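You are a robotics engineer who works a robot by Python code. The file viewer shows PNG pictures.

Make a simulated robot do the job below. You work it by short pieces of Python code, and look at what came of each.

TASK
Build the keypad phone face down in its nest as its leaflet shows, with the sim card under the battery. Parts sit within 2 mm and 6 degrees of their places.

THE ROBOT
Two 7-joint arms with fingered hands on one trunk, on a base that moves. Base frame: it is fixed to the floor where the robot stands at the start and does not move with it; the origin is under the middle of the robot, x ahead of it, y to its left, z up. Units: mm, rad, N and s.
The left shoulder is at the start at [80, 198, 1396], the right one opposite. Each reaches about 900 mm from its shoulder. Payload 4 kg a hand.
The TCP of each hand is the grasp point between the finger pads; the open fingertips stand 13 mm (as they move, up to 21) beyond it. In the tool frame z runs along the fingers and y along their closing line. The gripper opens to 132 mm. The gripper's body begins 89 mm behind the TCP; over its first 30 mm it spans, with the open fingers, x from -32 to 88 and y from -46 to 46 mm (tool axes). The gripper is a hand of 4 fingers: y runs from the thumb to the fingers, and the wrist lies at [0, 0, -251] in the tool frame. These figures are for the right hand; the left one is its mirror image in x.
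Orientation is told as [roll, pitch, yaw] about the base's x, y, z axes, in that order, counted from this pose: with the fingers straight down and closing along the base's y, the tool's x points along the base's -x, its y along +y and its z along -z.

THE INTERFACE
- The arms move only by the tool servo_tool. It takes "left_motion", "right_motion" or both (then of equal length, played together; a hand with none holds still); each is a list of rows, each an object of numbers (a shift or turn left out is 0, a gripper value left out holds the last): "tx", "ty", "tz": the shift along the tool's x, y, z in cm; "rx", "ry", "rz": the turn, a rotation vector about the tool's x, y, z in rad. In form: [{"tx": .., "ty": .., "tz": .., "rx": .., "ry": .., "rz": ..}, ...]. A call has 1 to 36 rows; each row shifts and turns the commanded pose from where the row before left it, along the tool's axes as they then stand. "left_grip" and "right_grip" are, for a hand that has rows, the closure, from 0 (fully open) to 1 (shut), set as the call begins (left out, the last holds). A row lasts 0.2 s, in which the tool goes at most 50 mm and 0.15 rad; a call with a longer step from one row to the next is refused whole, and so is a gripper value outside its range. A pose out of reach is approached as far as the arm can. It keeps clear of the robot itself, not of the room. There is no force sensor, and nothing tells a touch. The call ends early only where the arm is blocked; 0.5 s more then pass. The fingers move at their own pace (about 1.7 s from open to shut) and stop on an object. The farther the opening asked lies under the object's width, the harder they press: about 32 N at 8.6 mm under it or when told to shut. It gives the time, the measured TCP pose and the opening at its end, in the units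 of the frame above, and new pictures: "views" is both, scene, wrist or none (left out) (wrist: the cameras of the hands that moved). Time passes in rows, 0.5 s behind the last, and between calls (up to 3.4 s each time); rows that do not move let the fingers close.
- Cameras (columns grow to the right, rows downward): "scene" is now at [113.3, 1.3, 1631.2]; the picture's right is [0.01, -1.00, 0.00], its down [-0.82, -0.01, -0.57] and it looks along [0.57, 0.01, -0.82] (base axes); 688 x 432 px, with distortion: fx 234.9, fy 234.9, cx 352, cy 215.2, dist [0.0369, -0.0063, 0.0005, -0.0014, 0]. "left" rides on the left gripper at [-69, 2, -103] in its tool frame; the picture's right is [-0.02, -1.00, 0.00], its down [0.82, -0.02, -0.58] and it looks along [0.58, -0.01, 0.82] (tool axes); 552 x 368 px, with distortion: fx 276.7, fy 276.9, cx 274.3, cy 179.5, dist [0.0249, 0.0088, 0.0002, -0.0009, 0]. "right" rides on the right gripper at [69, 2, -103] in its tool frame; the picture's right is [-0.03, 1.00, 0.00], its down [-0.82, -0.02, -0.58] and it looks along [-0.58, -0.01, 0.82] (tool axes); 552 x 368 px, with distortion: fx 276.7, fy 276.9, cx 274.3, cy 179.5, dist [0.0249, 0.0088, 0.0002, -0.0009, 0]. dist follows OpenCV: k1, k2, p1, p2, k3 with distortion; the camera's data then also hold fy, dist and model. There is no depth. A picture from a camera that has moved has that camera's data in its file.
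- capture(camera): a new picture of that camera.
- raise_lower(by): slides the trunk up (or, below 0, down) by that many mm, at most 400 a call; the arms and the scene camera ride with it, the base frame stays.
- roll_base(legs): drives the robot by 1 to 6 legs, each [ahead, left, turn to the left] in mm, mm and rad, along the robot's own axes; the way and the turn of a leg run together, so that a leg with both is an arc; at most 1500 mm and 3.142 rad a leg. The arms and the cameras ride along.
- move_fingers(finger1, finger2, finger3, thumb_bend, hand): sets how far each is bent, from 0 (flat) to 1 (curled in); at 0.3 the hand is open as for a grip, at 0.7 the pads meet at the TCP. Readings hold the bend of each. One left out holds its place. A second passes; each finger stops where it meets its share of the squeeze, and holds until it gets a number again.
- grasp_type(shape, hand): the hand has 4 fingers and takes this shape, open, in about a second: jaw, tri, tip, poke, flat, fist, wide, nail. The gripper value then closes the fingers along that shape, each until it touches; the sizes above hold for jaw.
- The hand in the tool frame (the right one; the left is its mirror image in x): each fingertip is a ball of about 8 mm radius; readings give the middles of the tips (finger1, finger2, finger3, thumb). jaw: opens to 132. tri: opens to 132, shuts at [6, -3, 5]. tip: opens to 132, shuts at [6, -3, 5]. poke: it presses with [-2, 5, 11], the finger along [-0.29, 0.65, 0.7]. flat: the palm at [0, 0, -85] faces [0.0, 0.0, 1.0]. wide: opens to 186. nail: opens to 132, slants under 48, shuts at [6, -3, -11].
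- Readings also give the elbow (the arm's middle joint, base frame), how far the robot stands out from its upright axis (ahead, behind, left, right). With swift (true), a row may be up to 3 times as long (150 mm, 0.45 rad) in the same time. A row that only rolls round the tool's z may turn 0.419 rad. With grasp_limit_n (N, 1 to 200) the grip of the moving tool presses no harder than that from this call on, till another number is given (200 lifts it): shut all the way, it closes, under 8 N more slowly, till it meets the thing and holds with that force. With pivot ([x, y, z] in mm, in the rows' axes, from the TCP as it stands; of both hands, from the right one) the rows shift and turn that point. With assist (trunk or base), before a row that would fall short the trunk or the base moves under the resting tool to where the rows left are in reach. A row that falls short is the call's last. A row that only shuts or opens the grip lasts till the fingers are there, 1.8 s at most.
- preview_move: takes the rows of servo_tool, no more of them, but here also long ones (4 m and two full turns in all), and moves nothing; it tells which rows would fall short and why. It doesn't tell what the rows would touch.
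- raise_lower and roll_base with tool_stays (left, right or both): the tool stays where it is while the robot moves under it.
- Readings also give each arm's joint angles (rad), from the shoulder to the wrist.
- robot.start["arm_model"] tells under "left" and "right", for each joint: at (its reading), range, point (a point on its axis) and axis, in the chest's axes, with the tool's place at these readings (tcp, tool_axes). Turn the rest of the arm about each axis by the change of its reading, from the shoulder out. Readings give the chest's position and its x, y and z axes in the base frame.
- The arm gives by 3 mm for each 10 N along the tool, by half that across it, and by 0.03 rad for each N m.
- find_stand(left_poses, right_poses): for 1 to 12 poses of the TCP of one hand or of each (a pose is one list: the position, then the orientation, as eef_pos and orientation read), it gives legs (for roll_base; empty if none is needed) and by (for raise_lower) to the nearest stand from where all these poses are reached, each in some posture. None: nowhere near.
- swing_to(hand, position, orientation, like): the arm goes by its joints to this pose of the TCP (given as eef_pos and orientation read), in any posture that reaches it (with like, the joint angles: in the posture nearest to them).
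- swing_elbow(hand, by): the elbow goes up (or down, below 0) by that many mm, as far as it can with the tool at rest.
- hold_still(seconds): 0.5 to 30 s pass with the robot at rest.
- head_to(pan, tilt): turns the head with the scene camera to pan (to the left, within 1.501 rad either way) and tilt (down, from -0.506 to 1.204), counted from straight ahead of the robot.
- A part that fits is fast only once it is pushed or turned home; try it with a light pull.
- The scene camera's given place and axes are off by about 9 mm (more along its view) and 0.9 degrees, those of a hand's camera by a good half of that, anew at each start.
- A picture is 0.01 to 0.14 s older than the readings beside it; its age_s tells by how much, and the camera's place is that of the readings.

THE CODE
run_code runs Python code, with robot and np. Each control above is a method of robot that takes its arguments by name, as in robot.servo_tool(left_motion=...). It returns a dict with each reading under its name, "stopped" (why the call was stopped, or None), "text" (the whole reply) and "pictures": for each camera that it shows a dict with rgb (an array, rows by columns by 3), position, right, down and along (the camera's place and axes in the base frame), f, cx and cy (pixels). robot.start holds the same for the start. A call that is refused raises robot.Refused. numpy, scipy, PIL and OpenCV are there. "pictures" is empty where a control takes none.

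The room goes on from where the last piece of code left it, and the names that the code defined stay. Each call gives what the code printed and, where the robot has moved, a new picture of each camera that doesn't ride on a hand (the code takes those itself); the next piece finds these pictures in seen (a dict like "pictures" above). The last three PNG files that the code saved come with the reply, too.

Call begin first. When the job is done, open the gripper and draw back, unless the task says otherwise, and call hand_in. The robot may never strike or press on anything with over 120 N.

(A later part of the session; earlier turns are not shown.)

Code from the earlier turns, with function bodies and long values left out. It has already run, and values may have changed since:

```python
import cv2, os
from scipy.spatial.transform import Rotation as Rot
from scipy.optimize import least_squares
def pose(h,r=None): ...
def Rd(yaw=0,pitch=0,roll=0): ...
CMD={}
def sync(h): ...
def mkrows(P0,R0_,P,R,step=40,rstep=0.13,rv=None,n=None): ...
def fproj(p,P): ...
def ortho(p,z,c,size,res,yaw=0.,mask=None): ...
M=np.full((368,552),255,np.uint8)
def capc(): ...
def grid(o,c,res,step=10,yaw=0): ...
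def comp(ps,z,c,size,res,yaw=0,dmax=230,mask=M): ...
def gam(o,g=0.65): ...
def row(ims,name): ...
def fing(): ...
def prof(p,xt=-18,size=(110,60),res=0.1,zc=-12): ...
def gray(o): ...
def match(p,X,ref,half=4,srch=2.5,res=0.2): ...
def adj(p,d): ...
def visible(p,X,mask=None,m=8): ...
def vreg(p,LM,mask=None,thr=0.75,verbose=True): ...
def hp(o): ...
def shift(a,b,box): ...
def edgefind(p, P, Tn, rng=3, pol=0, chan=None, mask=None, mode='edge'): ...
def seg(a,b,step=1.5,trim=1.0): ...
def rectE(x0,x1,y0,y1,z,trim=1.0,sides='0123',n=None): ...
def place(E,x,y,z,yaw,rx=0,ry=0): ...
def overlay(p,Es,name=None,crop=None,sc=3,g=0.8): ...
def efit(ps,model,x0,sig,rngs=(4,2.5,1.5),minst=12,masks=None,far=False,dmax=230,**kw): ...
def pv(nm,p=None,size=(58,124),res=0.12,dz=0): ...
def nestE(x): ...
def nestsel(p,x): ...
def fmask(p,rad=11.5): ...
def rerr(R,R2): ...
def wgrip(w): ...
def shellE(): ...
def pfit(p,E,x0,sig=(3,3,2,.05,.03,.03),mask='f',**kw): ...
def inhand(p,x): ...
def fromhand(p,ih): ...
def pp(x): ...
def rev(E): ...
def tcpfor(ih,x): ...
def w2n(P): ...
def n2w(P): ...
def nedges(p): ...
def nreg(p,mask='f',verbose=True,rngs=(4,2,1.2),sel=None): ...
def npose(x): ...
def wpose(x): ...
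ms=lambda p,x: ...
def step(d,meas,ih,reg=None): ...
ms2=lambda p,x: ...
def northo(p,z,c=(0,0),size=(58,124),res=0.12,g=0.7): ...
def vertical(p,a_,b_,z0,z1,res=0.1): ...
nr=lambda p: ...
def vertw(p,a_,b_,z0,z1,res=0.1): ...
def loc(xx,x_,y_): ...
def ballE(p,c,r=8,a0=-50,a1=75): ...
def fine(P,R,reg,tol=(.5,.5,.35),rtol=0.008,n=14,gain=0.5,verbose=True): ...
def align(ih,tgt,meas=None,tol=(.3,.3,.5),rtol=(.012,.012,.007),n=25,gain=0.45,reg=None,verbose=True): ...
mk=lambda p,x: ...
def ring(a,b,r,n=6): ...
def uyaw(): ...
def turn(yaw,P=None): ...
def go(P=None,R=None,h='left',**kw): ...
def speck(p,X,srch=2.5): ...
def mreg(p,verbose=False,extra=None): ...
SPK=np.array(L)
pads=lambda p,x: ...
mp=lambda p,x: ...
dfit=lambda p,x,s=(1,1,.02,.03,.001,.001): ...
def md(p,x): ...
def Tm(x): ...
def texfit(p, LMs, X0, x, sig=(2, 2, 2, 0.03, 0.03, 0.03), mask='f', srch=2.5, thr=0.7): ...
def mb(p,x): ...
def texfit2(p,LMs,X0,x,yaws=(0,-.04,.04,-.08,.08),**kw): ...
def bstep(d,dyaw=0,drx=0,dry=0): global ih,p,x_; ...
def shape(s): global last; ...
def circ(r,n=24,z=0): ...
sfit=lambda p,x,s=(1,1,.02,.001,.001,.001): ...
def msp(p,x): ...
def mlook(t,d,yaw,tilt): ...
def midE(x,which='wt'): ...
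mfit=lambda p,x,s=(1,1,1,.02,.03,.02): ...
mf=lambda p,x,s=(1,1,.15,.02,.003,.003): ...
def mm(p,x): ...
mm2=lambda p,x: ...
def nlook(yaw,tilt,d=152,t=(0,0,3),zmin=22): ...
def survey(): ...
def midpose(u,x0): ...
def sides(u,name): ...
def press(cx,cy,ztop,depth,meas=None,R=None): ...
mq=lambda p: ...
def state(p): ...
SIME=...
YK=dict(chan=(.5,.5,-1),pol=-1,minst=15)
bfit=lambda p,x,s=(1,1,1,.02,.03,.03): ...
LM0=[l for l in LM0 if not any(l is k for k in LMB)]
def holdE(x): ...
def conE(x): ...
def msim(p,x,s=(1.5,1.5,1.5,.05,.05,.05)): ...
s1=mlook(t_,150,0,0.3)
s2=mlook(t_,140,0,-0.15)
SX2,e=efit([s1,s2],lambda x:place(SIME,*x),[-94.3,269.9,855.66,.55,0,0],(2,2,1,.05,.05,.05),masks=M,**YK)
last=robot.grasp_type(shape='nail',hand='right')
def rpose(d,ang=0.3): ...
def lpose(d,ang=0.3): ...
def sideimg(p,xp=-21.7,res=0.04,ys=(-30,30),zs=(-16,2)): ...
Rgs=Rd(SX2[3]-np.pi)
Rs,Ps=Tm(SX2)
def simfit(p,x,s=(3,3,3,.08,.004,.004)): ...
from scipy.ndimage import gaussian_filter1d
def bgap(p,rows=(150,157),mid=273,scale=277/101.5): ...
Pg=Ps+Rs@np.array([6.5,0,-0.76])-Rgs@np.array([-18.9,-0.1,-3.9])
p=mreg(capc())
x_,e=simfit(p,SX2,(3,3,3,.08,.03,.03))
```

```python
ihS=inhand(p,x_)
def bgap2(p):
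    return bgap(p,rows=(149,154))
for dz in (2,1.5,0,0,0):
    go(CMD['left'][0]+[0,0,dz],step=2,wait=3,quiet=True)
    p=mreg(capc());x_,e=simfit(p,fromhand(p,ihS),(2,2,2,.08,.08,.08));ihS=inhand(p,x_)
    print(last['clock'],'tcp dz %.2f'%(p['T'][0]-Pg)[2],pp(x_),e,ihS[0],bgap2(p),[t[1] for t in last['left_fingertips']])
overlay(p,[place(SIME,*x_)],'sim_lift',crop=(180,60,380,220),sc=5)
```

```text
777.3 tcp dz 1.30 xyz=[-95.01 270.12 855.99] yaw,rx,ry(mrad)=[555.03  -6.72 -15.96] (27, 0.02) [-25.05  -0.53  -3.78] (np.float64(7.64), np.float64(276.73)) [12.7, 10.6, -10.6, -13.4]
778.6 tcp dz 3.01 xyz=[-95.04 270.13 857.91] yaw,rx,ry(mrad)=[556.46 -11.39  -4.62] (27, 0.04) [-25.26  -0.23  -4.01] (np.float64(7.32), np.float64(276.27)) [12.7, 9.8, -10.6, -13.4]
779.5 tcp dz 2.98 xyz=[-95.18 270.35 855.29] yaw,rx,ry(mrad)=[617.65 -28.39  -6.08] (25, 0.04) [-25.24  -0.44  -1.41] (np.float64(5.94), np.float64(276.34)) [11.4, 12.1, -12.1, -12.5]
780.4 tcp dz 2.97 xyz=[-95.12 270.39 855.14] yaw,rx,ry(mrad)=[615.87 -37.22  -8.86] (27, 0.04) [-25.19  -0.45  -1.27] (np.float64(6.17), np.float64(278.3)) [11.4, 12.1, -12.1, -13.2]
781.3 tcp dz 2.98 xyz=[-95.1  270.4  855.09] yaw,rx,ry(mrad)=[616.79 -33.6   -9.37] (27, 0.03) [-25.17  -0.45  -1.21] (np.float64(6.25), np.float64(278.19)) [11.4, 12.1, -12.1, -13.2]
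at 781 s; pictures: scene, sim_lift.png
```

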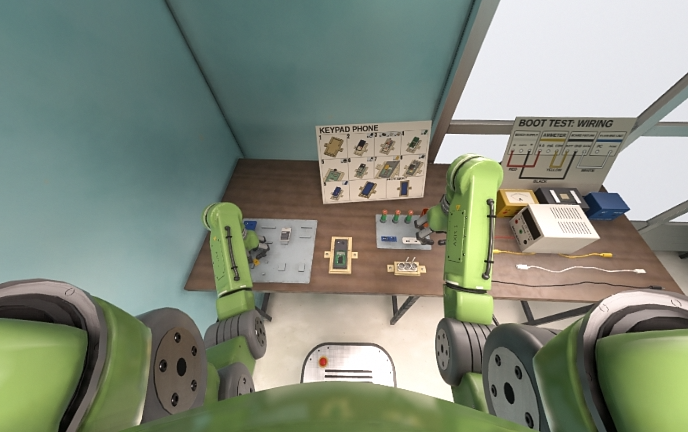

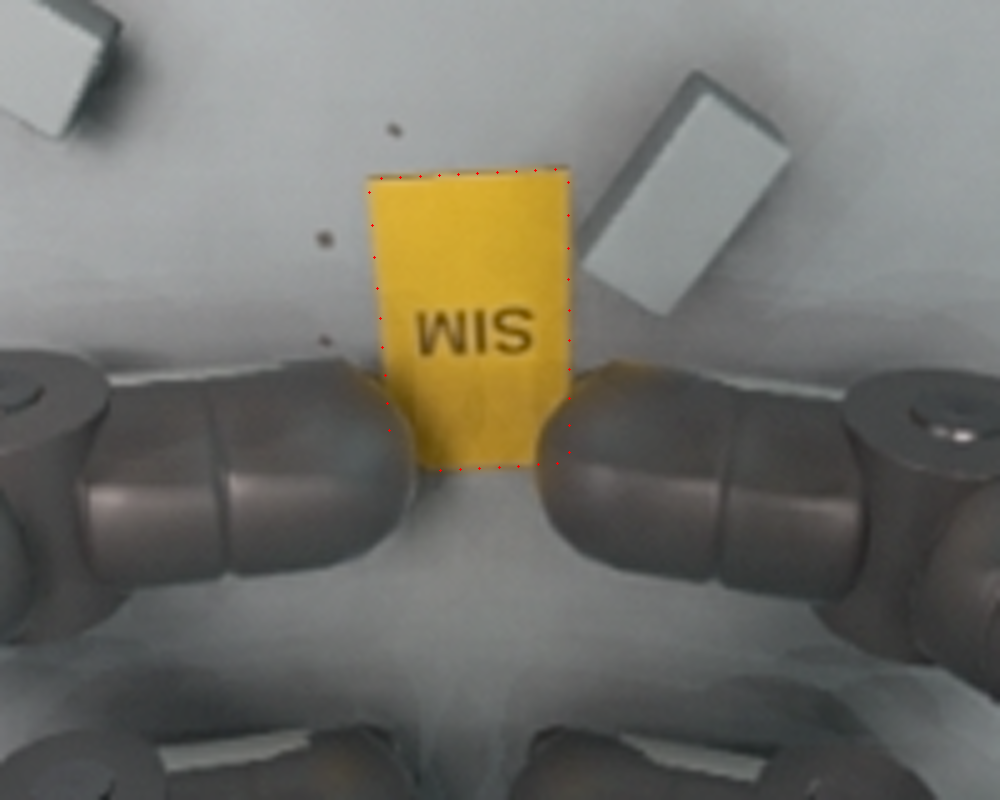

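```python
go(CMD['left'][0]+[0,0,9],step=5,grip=wgrip(16),lim=5,wait=4,quiet=True)
p=mreg(capc(),True);SX3,e=simfit(p,[-95.1,270.4,855.66,.617,0,0],(2,2,.05,.08,.004,.004));print(pp(SX3),e)
ims=[grid(gam(ortho(q_,861.5,(-110,275),(36,40),0.07),.8),(-110,275),0.07,step=5) for q_ in (p,s1,s2)]
row(ims,'map2')
```

```text
mreg 14 14 [-0.76 -0.7  -0.01 -0.14  0.27 -0.01] 0.08
xyz=[-95.29 270.25 855.65] yaw,rx,ry(mrad)=[618.52  -0.18  -0.01] (36, 0.13)
at 783 s; pictures: scene, map2.png
```

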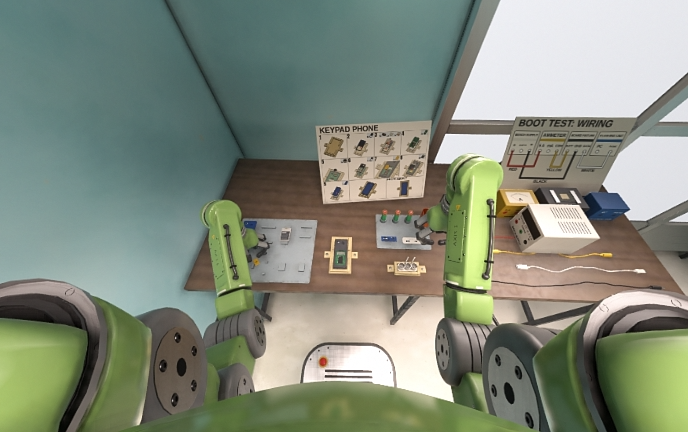

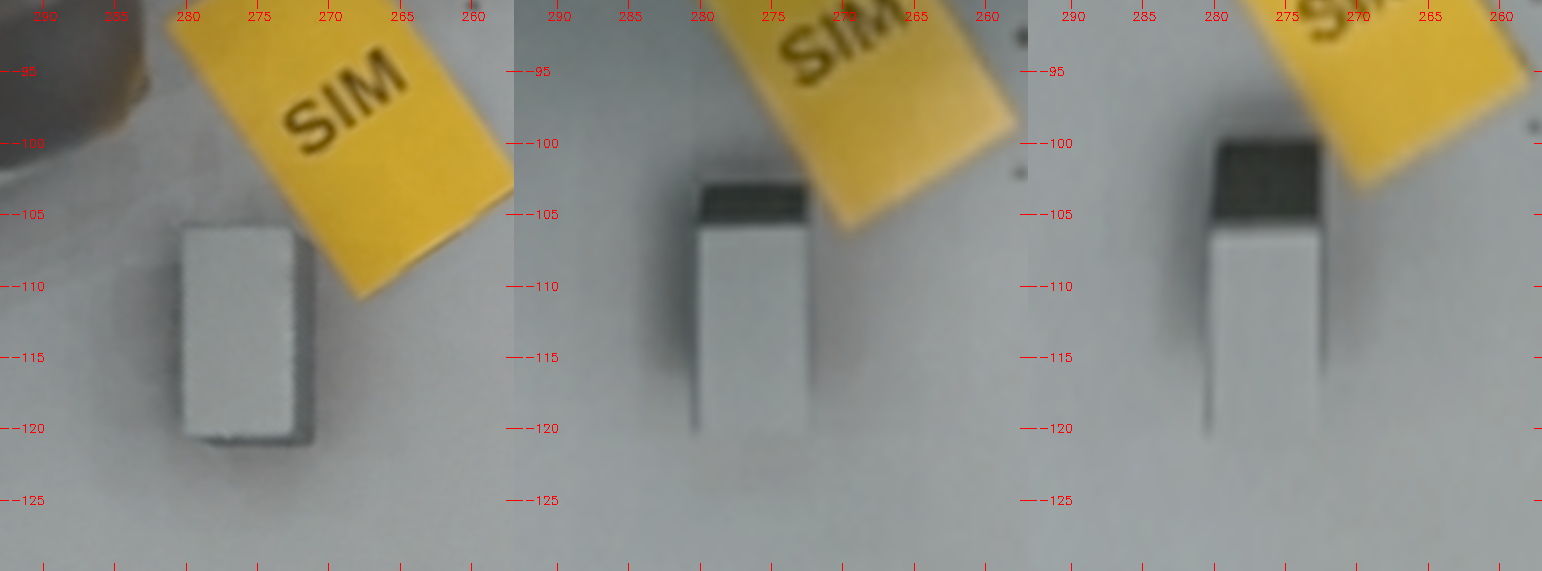

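```python
NP_=np.array([-18.9,-0.1,-3.9])
Rland=Rd(0.01-np.pi);Pland=np.array([-113.3+7,276.3,861.1])-Rland@NP_
go(Pland+[0,0,8],Rland,step=10,wait=1,quiet=True);go(Pland+[0,0,2],step=4,wait=2,quiet=True)
p=fine(Pland+[0,0,1.5],Rland,mreg,tol=(.5,.4,.5),rtol=.006,n=8)
CL=(CMD['left'][0]+Pland-p['T'][0],CMD['left'][1].copy());print(CL[0],Pland)
Rgs=Rd(0.60-np.pi);Rs,Ps=Tm(SX3);Pg=Ps+Rs@np.array([7,0,-0.76])-Rgs@NP_
go(CMD['left'][0]+[0,0,4],quiet=True)
go(Pg+[0,0,9],Rgs,step=10,wait=2,quiet=True)
p=fine(Pg+[0,0,7.5],Rgs,mreg,tol=(.5,.5,.8),rtol=.005,n=8)
go(CMD['left'][0]-[0,0,5],step=2,wait=1,quiet=True)
p=fine(Pg+[0,0,2],Rgs,mreg,tol=(.5,.5,.8),rtol=.006,n=6)
def touchdown(Pg,Rgs,x0,n=9):
    zp=None
    for i in range(n):
        go(CMD['left'][0]-[0,0,.45],wait=2,quiet=True);p=mreg(capc());x_,e=simfit(p,x0);z=p['T'][0][2]-Pg[2]
        print('cmd %.2f'%CMD['left'][0][2],'err',p['T'][0]-Pg,rerr(Rgs,p['T'][1])*1000,'card',inhand(p,x_)[0],e)
        if z<0.1 and zp is not None and zp-z<0.2: break
        zp=z
    return p,x_
p,x_=touchdown(Pg,Rgs,SX3)
overlay(p,[place(SIME,*x_)],'sim_hover',crop=(180,60,380,220),sc=5)
```

```text
fine 0 [0.25 0.04 0.05] [-3.65  1.8  -0.9 ]
[-87.15 276.43 857.75] [-87.4  276.39 857.2 ]
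  fine 0 [-0.56  1.03 -1.71] [ 0.47 -0.84 -2.36]
mreg 4 1 [ 1.   -0.09  0.77  0.11 -0.26 -0.15] 1.38
  fine 1 [ 0.71 -0.6   1.09] [-1.41 -3.01  1.54]
  fine 2 [-0.31  0.59 -0.38] [-0.45 -0.77  0.63]
  fine 3 [-0.27  0.47  0.28] [-1.   -1.54  0.93]
  fine 0 [ 0.11 -0.39 -0.84] [-1.35 -2.11  0.56]
  fine 1 [ 0.03 -0.33 -0.95] [-1.31 -1.41  0.43]
  fine 2 [ 0.15  0.48 -0.22] [-1.26 -1.7   0.29]
cmd 852.29 err [-0.25 -1.31  1.5 ] [-0.86 -1.84  0.68] card [-24.67  -0.92  -2.45] (34, 0.05)
cmd 851.84 err [0.8  0.01 0.84] [-1.01 -1.38  0.18] card [-26.49  -0.44  -3.58] (34, 0.11)
cmd 851.39 err [-0.5   0.12  0.24] [-1.43 -1.71  0.45] card [-25.39   0.41  -3.95] (36, 0.06)
cmd 850.94 err [0.43 0.38 0.61] [-0.23 -1.85  1.07] card [-26.36   0.1   -3.77] (35, 0.03)
cmd 850.49 err [0.36 0.36 0.57] [-0.17 -1.88  0.98] card [-26.29   0.12  -3.81] (35, 0.04)
cmd 850.04 err [ 0.31 -0.39  0.12] [-1.21 -1.53  0.88] card [-25.69  -0.49  -3.94] (32, 0.05)
cmd 849.59 err [ 0.27 -0.27 -0.01] [-1.16 -1.35  0.57] card [-25.77  -0.38  -4.18] (32, 0.06)
at 796 s; pictures: scene, sim_hover.png
```

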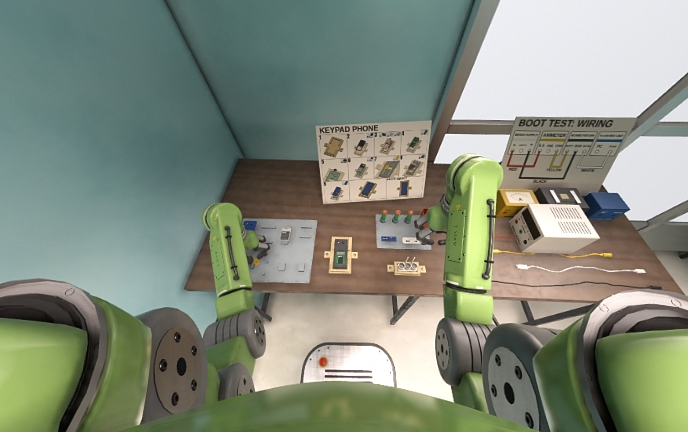

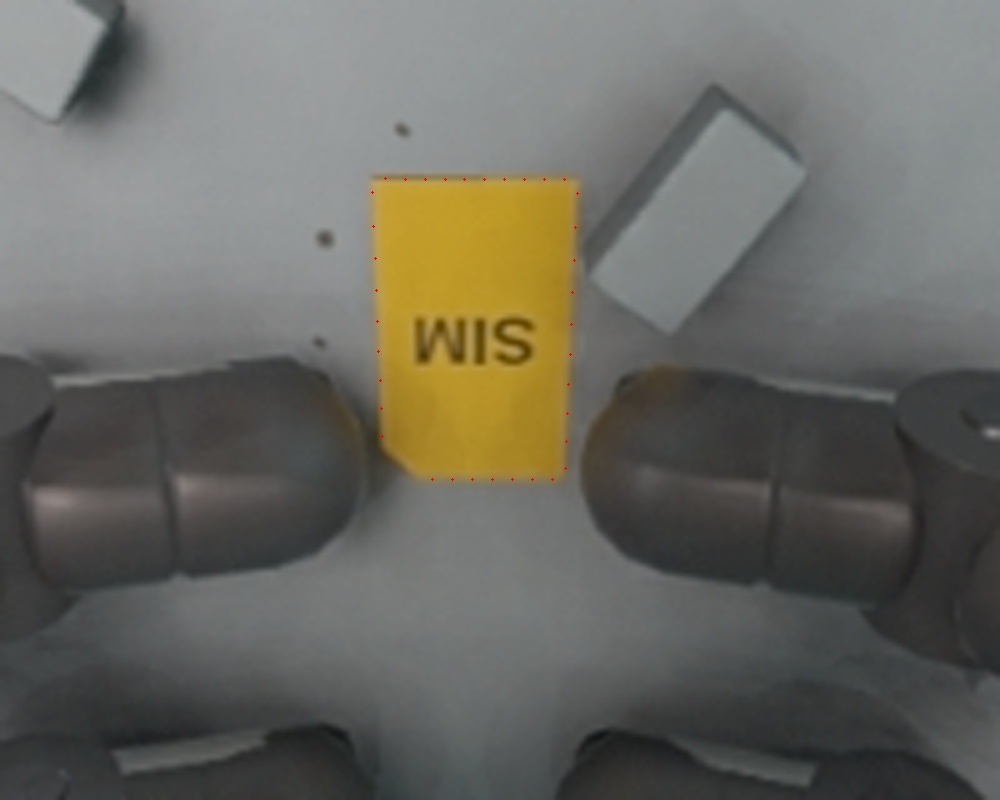

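```python
go(grip=wgrip(8.7),lim=1.6,wait=9,quiet=True)
p=mreg(capc());x_,e=simfit(p,SX3,(3,3,3,.08,.03,.03))
print(last['left_fingertips'],'err',p['T'][0]-Pg,'card',pp(x_),inhand(p,x_)[0],e)
overlay(p,[place(SIME,*x_)],'sim_closed',crop=(180,60,380,220),sc=5)
def path(wps,h='left',**kw):
    global last
    P0,R0_=CMD[h];rows=[]
    for P,R,n in wps:
        rows+=mkrows(P0,R0_,np.array(P,float),R,n=n);P0,R0_=np.array(P,float),R
    last=robot.servo_tool(**{h+'_motion':rows},**kw);CMD[h]=(P0,R0_)
    if last['stopped']: print('STOPPED',last['stopped']);sync(h)
    print('rows',len(rows),'err',pose(h)[0]-CMD[h][0])
```

```text
[[-17.8, 12.9, -10.8], [18.0, 11.2, -11.1], [17.9, -11.7, -10.5], [-19.4, -12.7, -11.7]] err [ 0.18 -0.13 -0.1 ] card xyz=[-95.17 270.62 854.88] yaw,rx,ry(mrad)=[615.64  -6.59  -8.7 ] [-25.67  -0.41  -3.96] (26, 0.04)
at 798 s; pictures: scene, sim_closed.png
```

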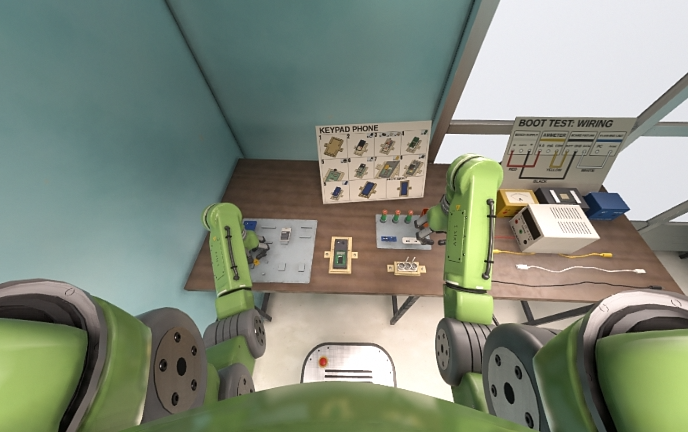

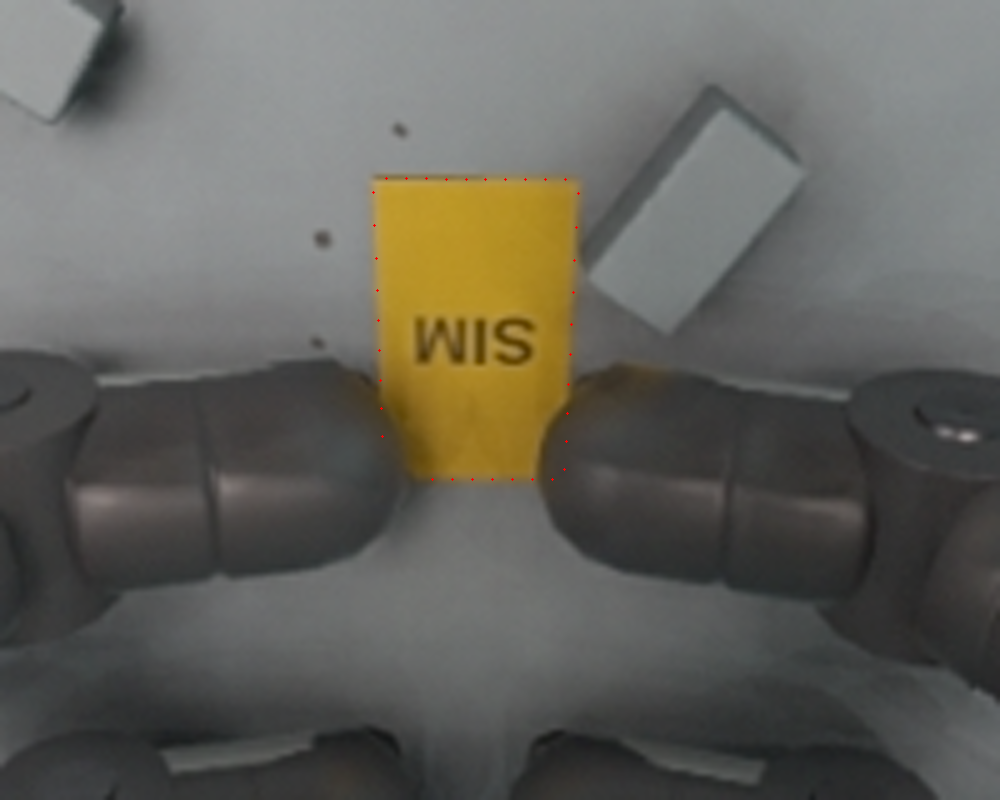

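```python
P0_,R0c=CMD['left'];away=np.array([0.579,-0.816,0])*1.5
Pl=np.array([-87.4,275.95,857.0]);Rl_=Rot.from_rotvec([0,0,-0.595]).as_matrix()@R0c
ihS=inhand(p,x_)
path([(P0_+away+[0,0,8],R0c,1),(P0_+away+[0,0,12.5],R0c,1),(Pl+[0,0,4],Rl_,4),(Pl,Rl_,1)])
p=mreg(capc());x_,e=simfit(p,fromhand(p,ihS),(3,3,3,.08,.08,.08))
print(last['left_fingertips'],'tcp',p['T'][0],'card',pp(x_),inhand(p,x_)[0],e)
overlay(p,[place(SIME,*x_)],'sim_closed',crop=(180,60,380,220),sc=5)
```

```text
rows 7 err [ 1.    1.01 -0.9 ]
[[-17.8, 11.6, -10.3], [18.0, 11.2, -11.1], [17.9, -11.7, -10.5], [-19.4, -12.7, -11.7]] tcp [-86.6  275.86 857.46] card xyz=[-112.7   276.07  862.57] yaw,rx,ry(mrad)=[ 19.22 -27.08   1.51] [-26.1   -0.38  -5.12] (25, 0.03)
at 800 s; pictures: scene, sim_closed.png
```

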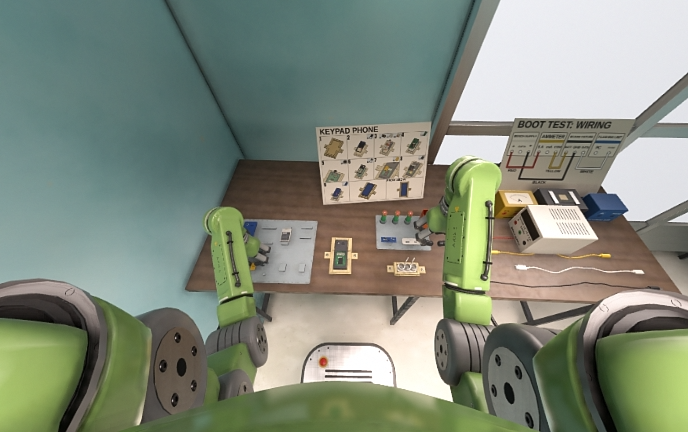

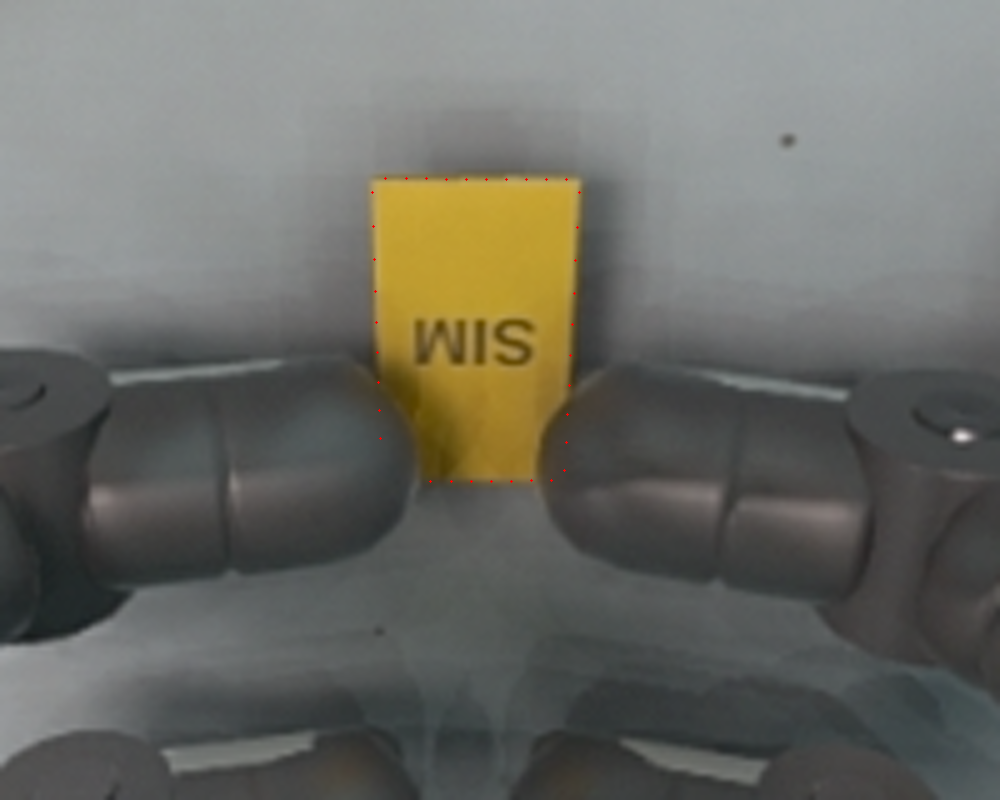

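```python
go(grip=wgrip(17),lim=2,wait=6,quiet=True)
p=mreg(capc());x_,e=simfit(p,x_,(3,3,3,.08,.08,.08));print(pp(x_),e,inhand(p,x_)[0])
go(CMD['left'][0]+[0,0,14],step=4,wait=2,quiet=True)
p=mreg(capc(),True);x_,e=simfit(p,x_,(3,3,3,.08,.08,.08));print(pp(x_),e);pA=p
overlay(p,[place(SIME,*x_)],'sim_lift',crop=(180,40,380,200),sc=5)
```

```text
xyz=[-112.93  275.48  862.77] yaw,rx,ry(mrad)=[ 13.28 -21.29   0.01] (36, 0.04) [-26.2    0.31  -5.92]
mreg 9 9 [-0.32 -0.01  0.14  0.22 -0.34  0.16] 0.12
xyz=[-112.79  275.57  862.66] yaw,rx,ry(mrad)=[ 12.76  -8.87 -12.6 ] (36, 0.04)
at 803 s; pictures: scene, sim_lift.png
```

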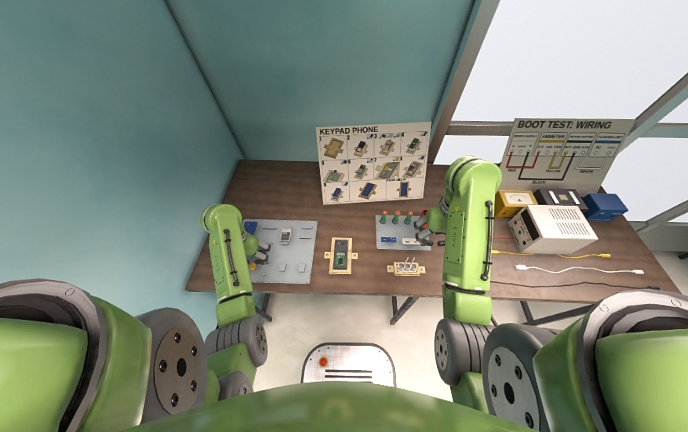

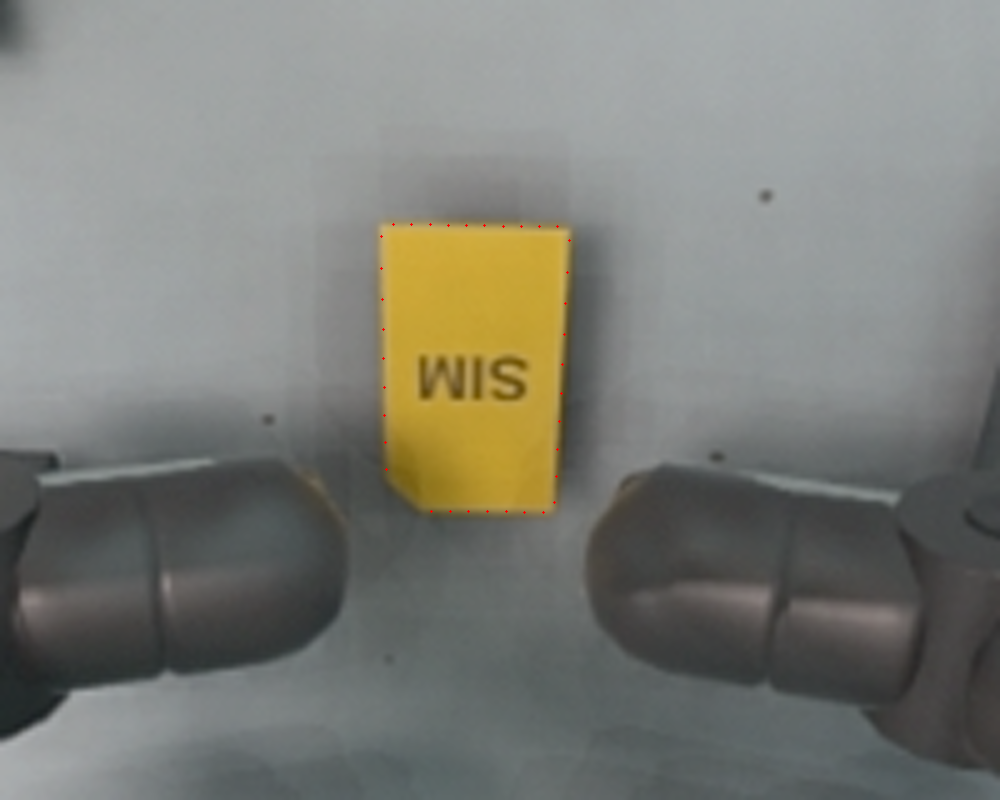

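```python
LM0=[(X,r_) for X,r_ in LM0 if np.linalg.norm(X[:2]-[-94.3,273.9])>14 or X[2]<856]
go(CMD['left'][0]+[0,0,35],quiet=True);shape('wide')
t_=[-112.8,275.6,862]
u1=mlook(t_,135,-np.pi,0.35)
turn(-np.pi/2,[-105,276,930]);u2=mlook(t_,140,-np.pi/2,-0.1)
turn(0,[-105,276,930]);u3=mlook(t_,140,0,-0.15);u4=mlook(t_,140,0,0.15)
for vs in ([u1,u2,u3,u4],[u1,u3],[u2,u3],[u2,u4]):
    x_,e=efit(vs,lambda x:place(SIME*np.r_[x[6],x[7],1,1,1,1],*x[:6]),[-112.8,275.6,862.3,.013,0,0,1,1],(2,2,2,.05,.05,.05,.02,.02),masks=M,**YK);print(pp(x_),x_[6:]*[25,15],e)
    if len(vs)==4: SX4=x_[:6].copy()
row([overlay(q_,[place(SIME,*SX4)],crop=(200,120,350,240),sc=3) for q_ in(u1,u2,u3,u4)],'map2')
print(np.array(SPK))
```

```text
mreg 18 18 [-0.02 -0.98 -0.48  0.12 -0.08 -0.31] 0.09
mreg 17 17 [ 0.18  0.81 -0.25  0.18 -0.19  0.46] 0.08
mreg 9 9 [-0.16 -0.67 -0.77 -0.12 -0.1   0.46] 0.09
mreg 10 9 [-0.23 -0.33  0.3  -0.38 -0.09 -0.65] 0.11
xyz=[-112.74  275.49  862.39] yaw,rx,ry(mrad)=[15.34 21.41  6.13] [25.1 15. ] (144, 0.07)
xyz=[-112.71  275.53  862.47] yaw,rx,ry(mrad)=[15.3  -3.49  4.08] [25.08 14.95] (72, 0.04)
xyz=[-112.77  275.48  862.36] yaw,rx,ry(mrad)=[15.41 22.42  4.49] [25.09 15.03] (72, 0.06)
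xyz=[-112.76  275.46  862.36] yaw,rx,ry(mrad)=[16.18 25.18  6.84] [25.11 15.03] (72, 0.05)
[[  55.24  154.63  854.9 ]
 [ -58.55  212.17  854.9 ]
 [ -79.03  267.91  854.9 ]
 [ -95.07  256.72  854.9 ]
 [-105.09  256.93  854.9 ]
 [-126.28  299.55  854.9 ]
 [-117.33  205.22  854.9 ]
 [-119.23  131.87  854.9 ]
 [ -83.8   103.98  854.9 ]
 [ -63.05   87.55  854.9 ]
 [-102.68  298.61  854.9 ]
 [ -87.71  260.8   854.9 ]
 [ -26.34  224.8   854.9 ]
 [  11.87  153.55  854.9 ]
 [  33.51  153.24  854.9 ]
 [  73.81  159.99  854.9 ]
 [  30.51   80.61  854.9 ]
 [   1.82  303.28  854.9 ]
 [  -5.31  287.36  854.9 ]
 [  17.51  285.73  854.9 ]
 [ -40.39  113.22  854.9 ]
 [ -45.63  173.24  854.9 ]
 [-154.65  316.08  854.9 ]]
at 817 s; pictures: scene, map2.png
```

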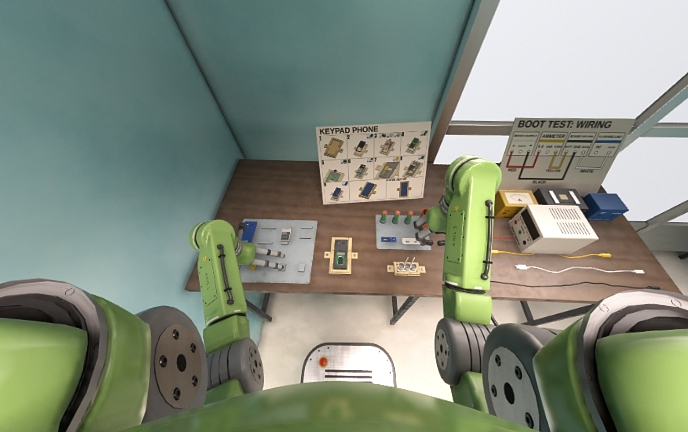

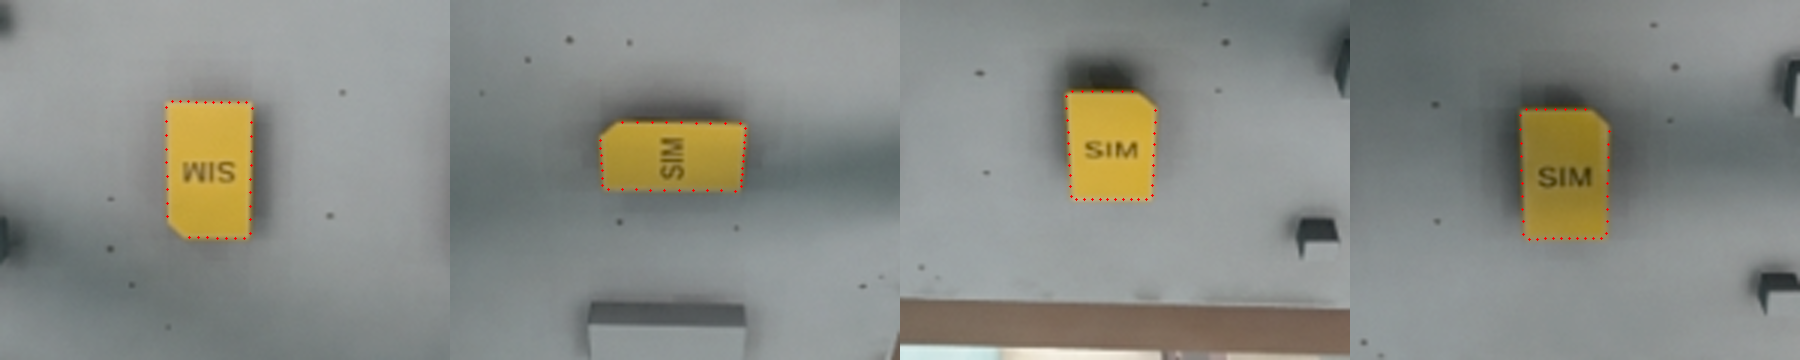

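```python
SX4=np.array([-112.74,275.49,862.4,0.0155,0,0])
def mreg2(p,card=None,verbose=False):
    card=SX4 if card is None else card
    mask=cv2.erode(fmask(p,10),np.ones((7,7),np.uint8));Xs=[];U=[]
    q0=mreg(p)
    for X in SPK:
        if visible(q0,X,mask) and np.linalg.norm(X-p['position'])<220:
            f_=speck(q0,X)
            if f_ is not None: Xs+=[X];U+=[fproj(q0,f_)[0]]
    Xs=np.array(Xs).reshape(-1,3);U=np.array(U).reshape(-1,2)
    E=place(SIME*np.r_[1.004,1,1,1,1,1],*card) if card is not False else None
    if E is not None:
        q,n,st=edgefind(q0,E[:,:3],E[:,3:6],3,mask=fmask(p,9.5),chan=YK['chan'],pol=-1);ok=st>15
    d=np.zeros(6)
    for sc_ in (1.5,0.2):
        def f(d):
            a=adj(p,d);e=((fproj(a,Xs)-U)/sc_).ravel()
            if E is not None: e=np.r_[e,((fproj(a,E[:,:3])-q)*n).sum(1)[ok]/sc_/3]
            return np.r_[np.sign(e)*np.sqrt(np.log1p(e*e)),d[:3]/0.7,d[3:]/1.0]
        s=least_squares(f,d);d=s.x
    r_=adj(p,d)
    if verbose: print('mreg2',len(Xs),np.linalg.norm(fproj(r_,Xs)-U,axis=1),d,np.sqrt(np.diag(np.linalg.inv(s.jac.T@s.jac)))[:3])
    return r_
go(CMD['left'][0]+[0,0,15],quiet=True);shape('nail');go(grip=wgrip(17),lim=5,wait=8,quiet=True)
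Rgs=Rd(SX4[3]);Rs,Ps=Tm(SX4);Pg=Ps+Rs@np.array([-0.5,0,-1.55])-Rgs@NP_
go(Pg+[0,0,12],Rgs,step=15,wait=2,quiet=True)
p=fine(Pg+[0,0,6],Rgs,mreg2,tol=(.6,.5,.8),rtol=.006,n=8)
go(CMD['left'][0]-[0,0,4],step=2,wait=1,quiet=True)
p=fine(Pg,Rgs,mreg2,tol=(.6,.4,.2),rtol=.008,n=14)
p=mreg2(capc(),verbose=True);x_,e=simfit(p,SX4);print(pp(x_),e,inhand(p,x_)[0],p['T'][0]-Pg)
overlay(p,[place(SIME,*x_),np.array(SPK)],'full',sc=2)
```

```text
STOPPED stopped in row 1 (left hand): the arm was blocked (arm near the robot's body); the commanded pose is now the measured one
clock: 818.2
left_eef_pos: [628.3, 162.5, 893.2]
left_orientation: [0.001, -0.15, -0.297]
left_width: 185.8
left_shape: wide
left_bend: [0.02, 0.02, 0.02, 0.0]
left_fingertips: [[-17.7, 101.4, -12.0], [18.2, 101.6, -13.3], [17.8, -102.4, -13.3], [-19.2, -100.7, -13.7]]
left_joint angles: [0.442, -0.763, 1.386, 1.044, 0.654, -1.855, 1.709]
left_elbow: [286.8, 129.1, 1149.4]
right_eef_pos: [478.0, -382.4, 1050.3]
right_orientation: [0.0, -0.005, -0.286]
right_width: 10.6
right_shape: nail
right_bend: [0.72, 0.72, 0.72, 0.57]
right_fingertips: [[18.7, 13.1, -11.6], [-18.0, 12.7, -11.1], [-17.6, -
  fine 0 [-1.42 -0.7  -6.38] [1.59 2.04 1.45]
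  fine 1 [-0.14 -0.21 -0.73] [2.11 1.93 2.25]
  fine 0 [ 0.04 -0.41 -2.57] [2.84 1.48 1.43]
  fine 1 [ 0.81 -0.66 -0.02] [2.82 0.8  1.91]
  fine 2 [-0.37 -0.87  0.66] [1.7  2.68 0.99]
  fine 3 [0.04 0.04 0.12] [1.76 1.44 2.22]
mreg2 5 [0.05 0.14 0.16 0.24 0.07] [-0.52  0.62 -1.52  0.3  -0.06  0.27] [0.12 0.11 0.17]
xyz=[-112.48  275.54  862.96] yaw,rx,ry(mrad)=[10.81 -0.25 -0.2 ] (33, 0.05) [-19.71   0.02  -6.11] [-0.04 -0.04 -0.12]
at 827 s; pictures: scene, full.png
```

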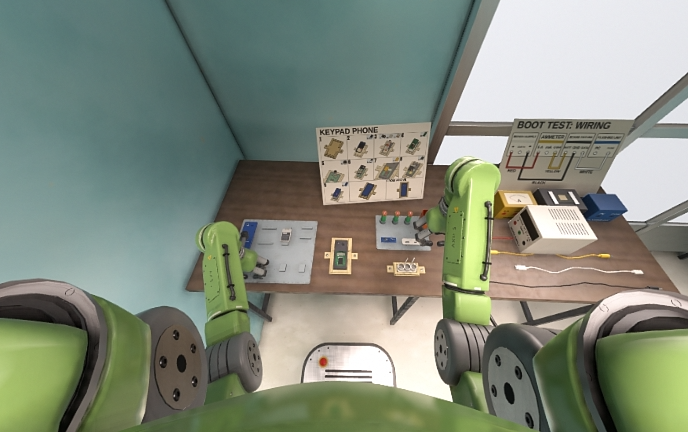

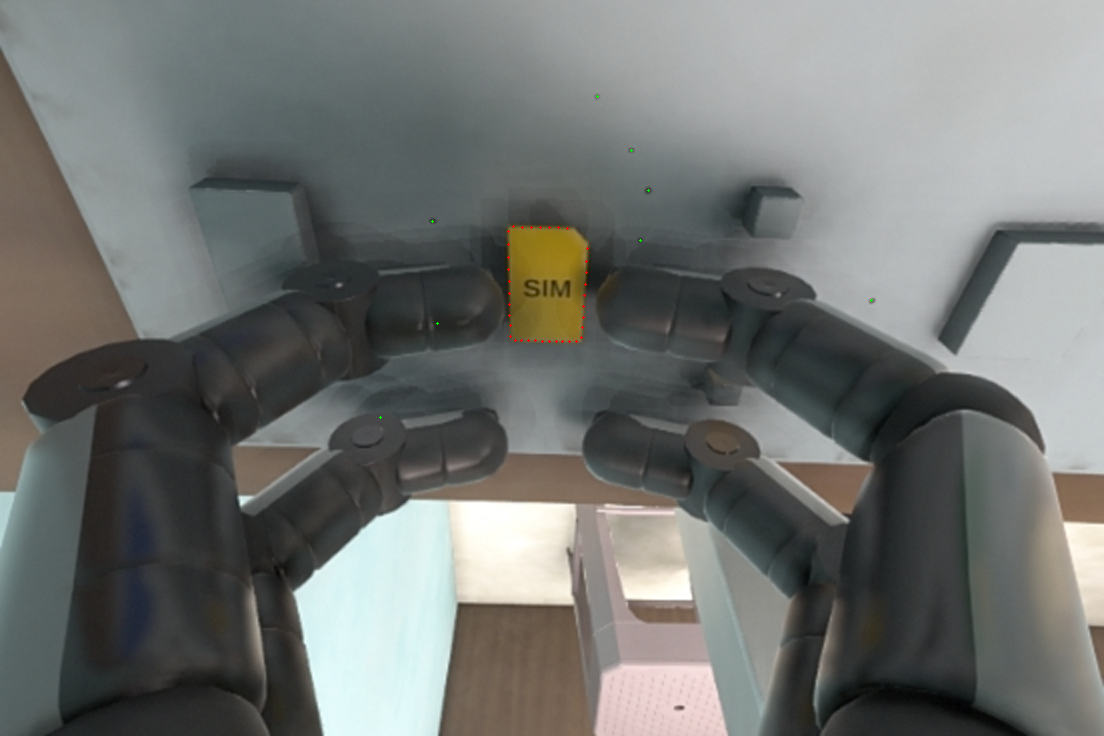

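```python
go(grip=wgrip(8.7),lim=1.6,wait=9,quiet=True)
p=mreg2(capc());x_,e=simfit(p,SX4,(3,3,3,.08,.05,.05));ihS=inhand(p,x_);pc0=p
print([t[1] for t in last['left_fingertips']],'err',p['T'][0]-Pg,'card',pp(x_),ihS[0],e)
def cardpx(p,x):
    E=place(SIME,*x);q,n,st=edgefind(p,E[:,:3],E[:,3:6],2,mask=fmask(p,9.5),chan=YK['chan'],pol=-1);ok=st>15
    out=[]
    for sel in (SIME[:,0]>12.4,SIME[:,0]<-12.4): out.append(q[ok&sel,1].mean())
    for sel in (SIME[:,1]>7.4,SIME[:,1]<-7.4): out.append(q[ok&sel&(SIME[:,0]>3),0].mean())
    return np.array(out)
print(cardpx(p,x_))
for dz in (2,0.7,0,0,0,0,0,0):
    go(CMD['left'][0]+[0,0,dz],step=2,wait=3 if dz else 8,quiet=True)
    p=mreg2(capc(),False);x_,e=simfit(p,fromhand(p,ihS),(2,2,2,.08,.08,.08));ihS=inhand(p,x_)
    print(last['clock'],'tcp dz %.2f'%(p['T'][0]-Pg)[2],pp(x_),ihS[0],cardpx(p,x_),[t[1] for t in last['left_fingertips']])
row([overlay(q_,[],crop=(215,95,335,195),sc=6) for q_ in (pc0,p)],'sim_lift')
```

```text
[13.1, 12.5, -12.9, -13.6] err [0.28 0.05 0.43] card xyz=[-112.36  274.61  862.94] yaw,rx,ry(mrad)=[ 11.99 -12.63   7.07] [-19.5   -1.    -5.53] (23, 0.03)
[113.14 169.93 256.59 295.66]
832.1 tcp dz 0.90 xyz=[-112.04  275.63  863.37] yaw,rx,ry(mrad)=[ 48.06 -34.58 -19.25] [-19.8   -0.03  -5.47] [112.68 168.81 253.13 292.58] [12.4, 12.5, -12.9, -12.1]
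833.3 tcp dz 1.50 xyz=[-110.87  275.02  862.92] yaw,rx,ry(mrad)=[  8.5  -30.33   2.85] [-20.28  -0.74  -4.42] [110.01 166.91 256.15 295.02] [12.0, 12.5, -12.9, -12.8]
835.5 tcp dz 1.43 xyz=[-110.88  275.03  862.7 ] yaw,rx,ry(mrad)=[  7.74 -23.68   4.03] [-20.26  -0.73  -4.26] [109.92 166.77 256.14 294.99] [12.0, 12.5, -12.9, -12.8]
837.6 tcp dz 1.42 xyz=[-110.71  275.03  862.79] yaw,rx,ry(mrad)=[  7.58 -24.11   2.67] [-20.36  -0.74  -4.37] [109.77 166.68 256.12 295.05] [12.0, 12.5, -12.9, -12.8]
839.5 tcp dz 1.31 xyz=[-110.66  275.02  862.58] yaw,rx,ry(mrad)=[  7.71 -21.7   10.5 ] [-20.19  -0.74  -4.28] [110.03 167.02 256.15 294.98] [12.0, 12.5, -12.9, -12.8]
841.4 tcp dz 1.41 xyz=[-110.62  275.08  862.76] yaw,rx,ry(mrad)=[  7.49 -24.32   8.59] [-20.27  -0.73  -4.36] [109.91 166.92 256.12 295.  ] [12.0, 12.5, -12.9, -12.8]
843.3 tcp dz 1.46 xyz=[-110.76  275.03  862.76] yaw,rx,ry(mrad)=[  6.56 -25.25   9.32] [-20.37  -0.75  -4.3 ] [109.59 166.67 256.19 295.07] [12.0, 12.5, -12.9, -12.8]
845.2 tcp dz 1.39 xyz=[-110.68  275.02  862.64] yaw,rx,ry(mrad)=[  8.93 -25.91   8.15] [-20.39  -0.76  -4.25] [109.53 166.57 256.17 295.06] [12.0, 12.5, -12.9, -12.8]
at 845 s; pictures: scene, sim_lift.png
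```

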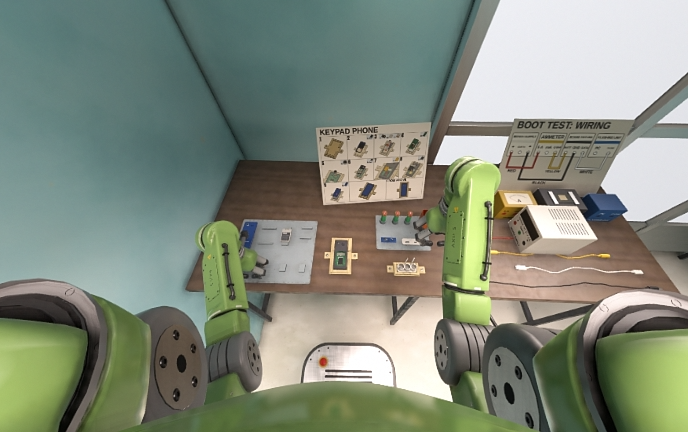

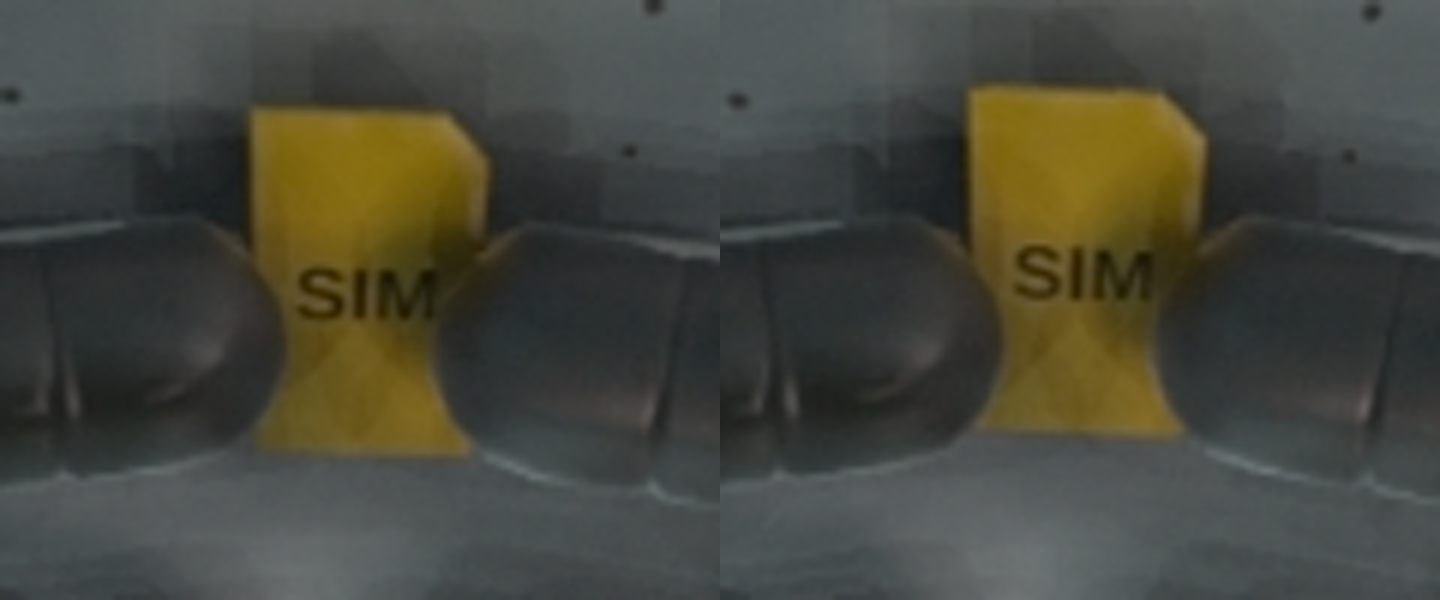

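```python
for dz in (1,1):
    go(CMD['left'][0]+[0,0,dz],step=2,wait=3,quiet=True)
    p=mreg2(capc(),False);x_,e=simfit(p,fromhand(p,ihS),(2,2,2,.08,.08,.08));ihS=inhand(p,x_)
    print(last['clock'],'tcp',(p['T'][0]-Pg),pp(x_),ihS[0],cardpx(p,x_),[t[1] for t in last['left_fingertips']])
row([overlay(q_,[],crop=(215,95,335,195),sc=6,g=.55) for q_ in (pc0,p)],'sim_lift')
```

```text
846.1 tcp [0.1  0.29 2.83] xyz=[-110.56  275.29  863.27] yaw,rx,ry(mrad)=[   4.85 -113.39    7.81] [-21.49  -0.61  -3.43] [105.74 163.35 256.16 294.54] [12.0, 12.5, -12.9, -12.8]
847.1 tcp [ 0.04 -0.65  3.21] xyz=[-110.39  275.14  862.9 ] yaw,rx,ry(mrad)=[ 15.03 -13.23   0.34] [-21.72   0.2   -2.69] [104.65 161.86 253.71 292.25] [12.0, 12.5, -12.9, -12.8]
at 847 s; pictures: scene, sim_lift.png
```

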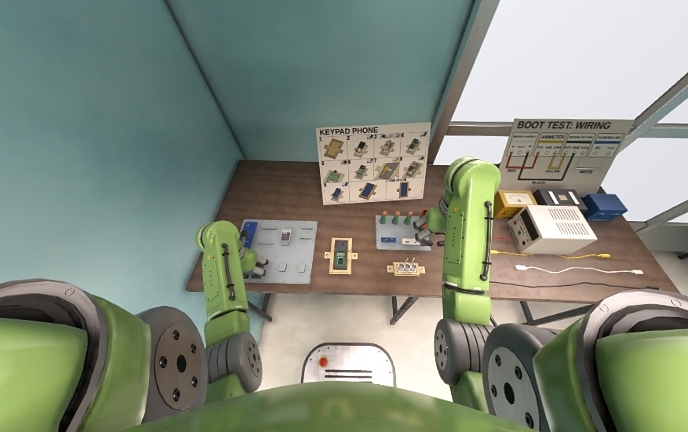

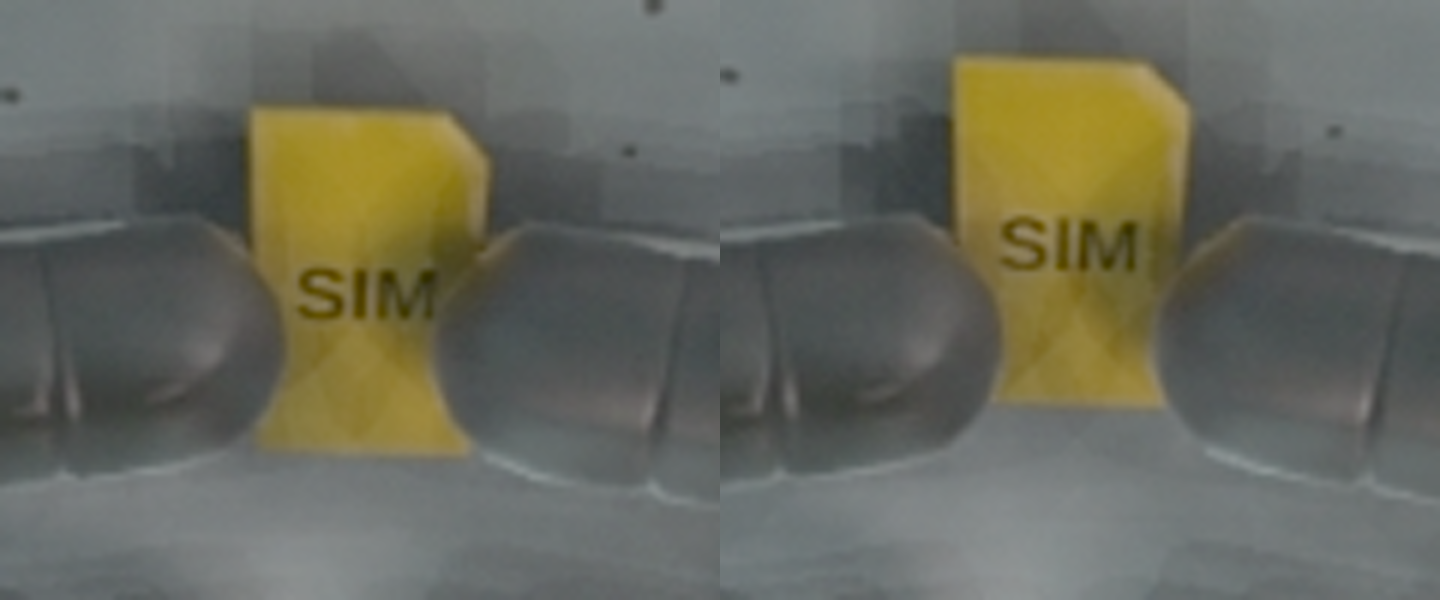

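```python
def regrip(depth,xg=-0.5):
    global SX4,Pg,Rgs
    go(grip=wgrip(17),lim=5,wait=6,quiet=True)
    p=mreg2(capc(),False);x_,e=simfit(p,np.r_[SXg[:2],862.4,SXg[3],0,0],(3,3,.02,.08,.002,.002));SX4=x_.copy();print('card',pp(x_),e)
    Rgs=Rd(SX4[3]);Rs,Ps=Tm(SX4);Pg=Ps+Rs@np.array([xg,0,-depth])-Rgs@np.array([-18.9,-0.35,-3.9])
    p=fine(Pg,Rgs,mreg2,tol=(.7,.4,.2),rtol=.008,n=16,verbose=False)
    x_,e=simfit(p,SX4);print('pre',p['T'][0]-Pg,inhand(p,x_)[0],cardpx(p,x_));return p
def watch(dz,wait=3):
    global ihS,SXg
    go(CMD['left'][0]+[0,0,dz],step=2,wait=wait,quiet=True)
    p=mreg2(capc(),False);x_,e=simfit(p,fromhand(p,ihS),(2,2,2,.08,.08,.08));ihS=inhand(p,x_);SXg=x_
    print(last['clock'],'tcp',(p['T'][0]-Pg),pp(x_),ihS[0],cardpx(p,x_),[t[1] for t in last['left_fingertips']]);return p
SXg=x_.copy();p=regrip(1.6);ihS=inhand(p,SX4)
go(grip=wgrip(6.5),lim=1.6,wait=10,quiet=True)
pc0=watch(0)
row([overlay(q_,[],crop=(215,95,335,235),sc=6,g=.55) for q_ in (p,pc0)],'sim_lift')
```

```text
card xyz=[-110.65  275.19  862.4 ] yaw,rx,ry(mrad)=[ 9.41 -0.    1.08] (32, 0.11)
pre [ 0.03  0.26 -0.02] [-19.5   -0.71  -5.76] [113.4  170.19 255.84 294.67]
855.0 tcp [0.12 0.13 0.32] xyz=[-110.31  276.26  862.79] yaw,rx,ry(mrad)=[16.02 20.05  4.68] [-19.63   0.51  -5.54] [112.83 169.57 252.39 291.64] [12.7, 12.0, -11.6, -10.6]
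at 855 s; pictures: scene, sim_lift.png
```

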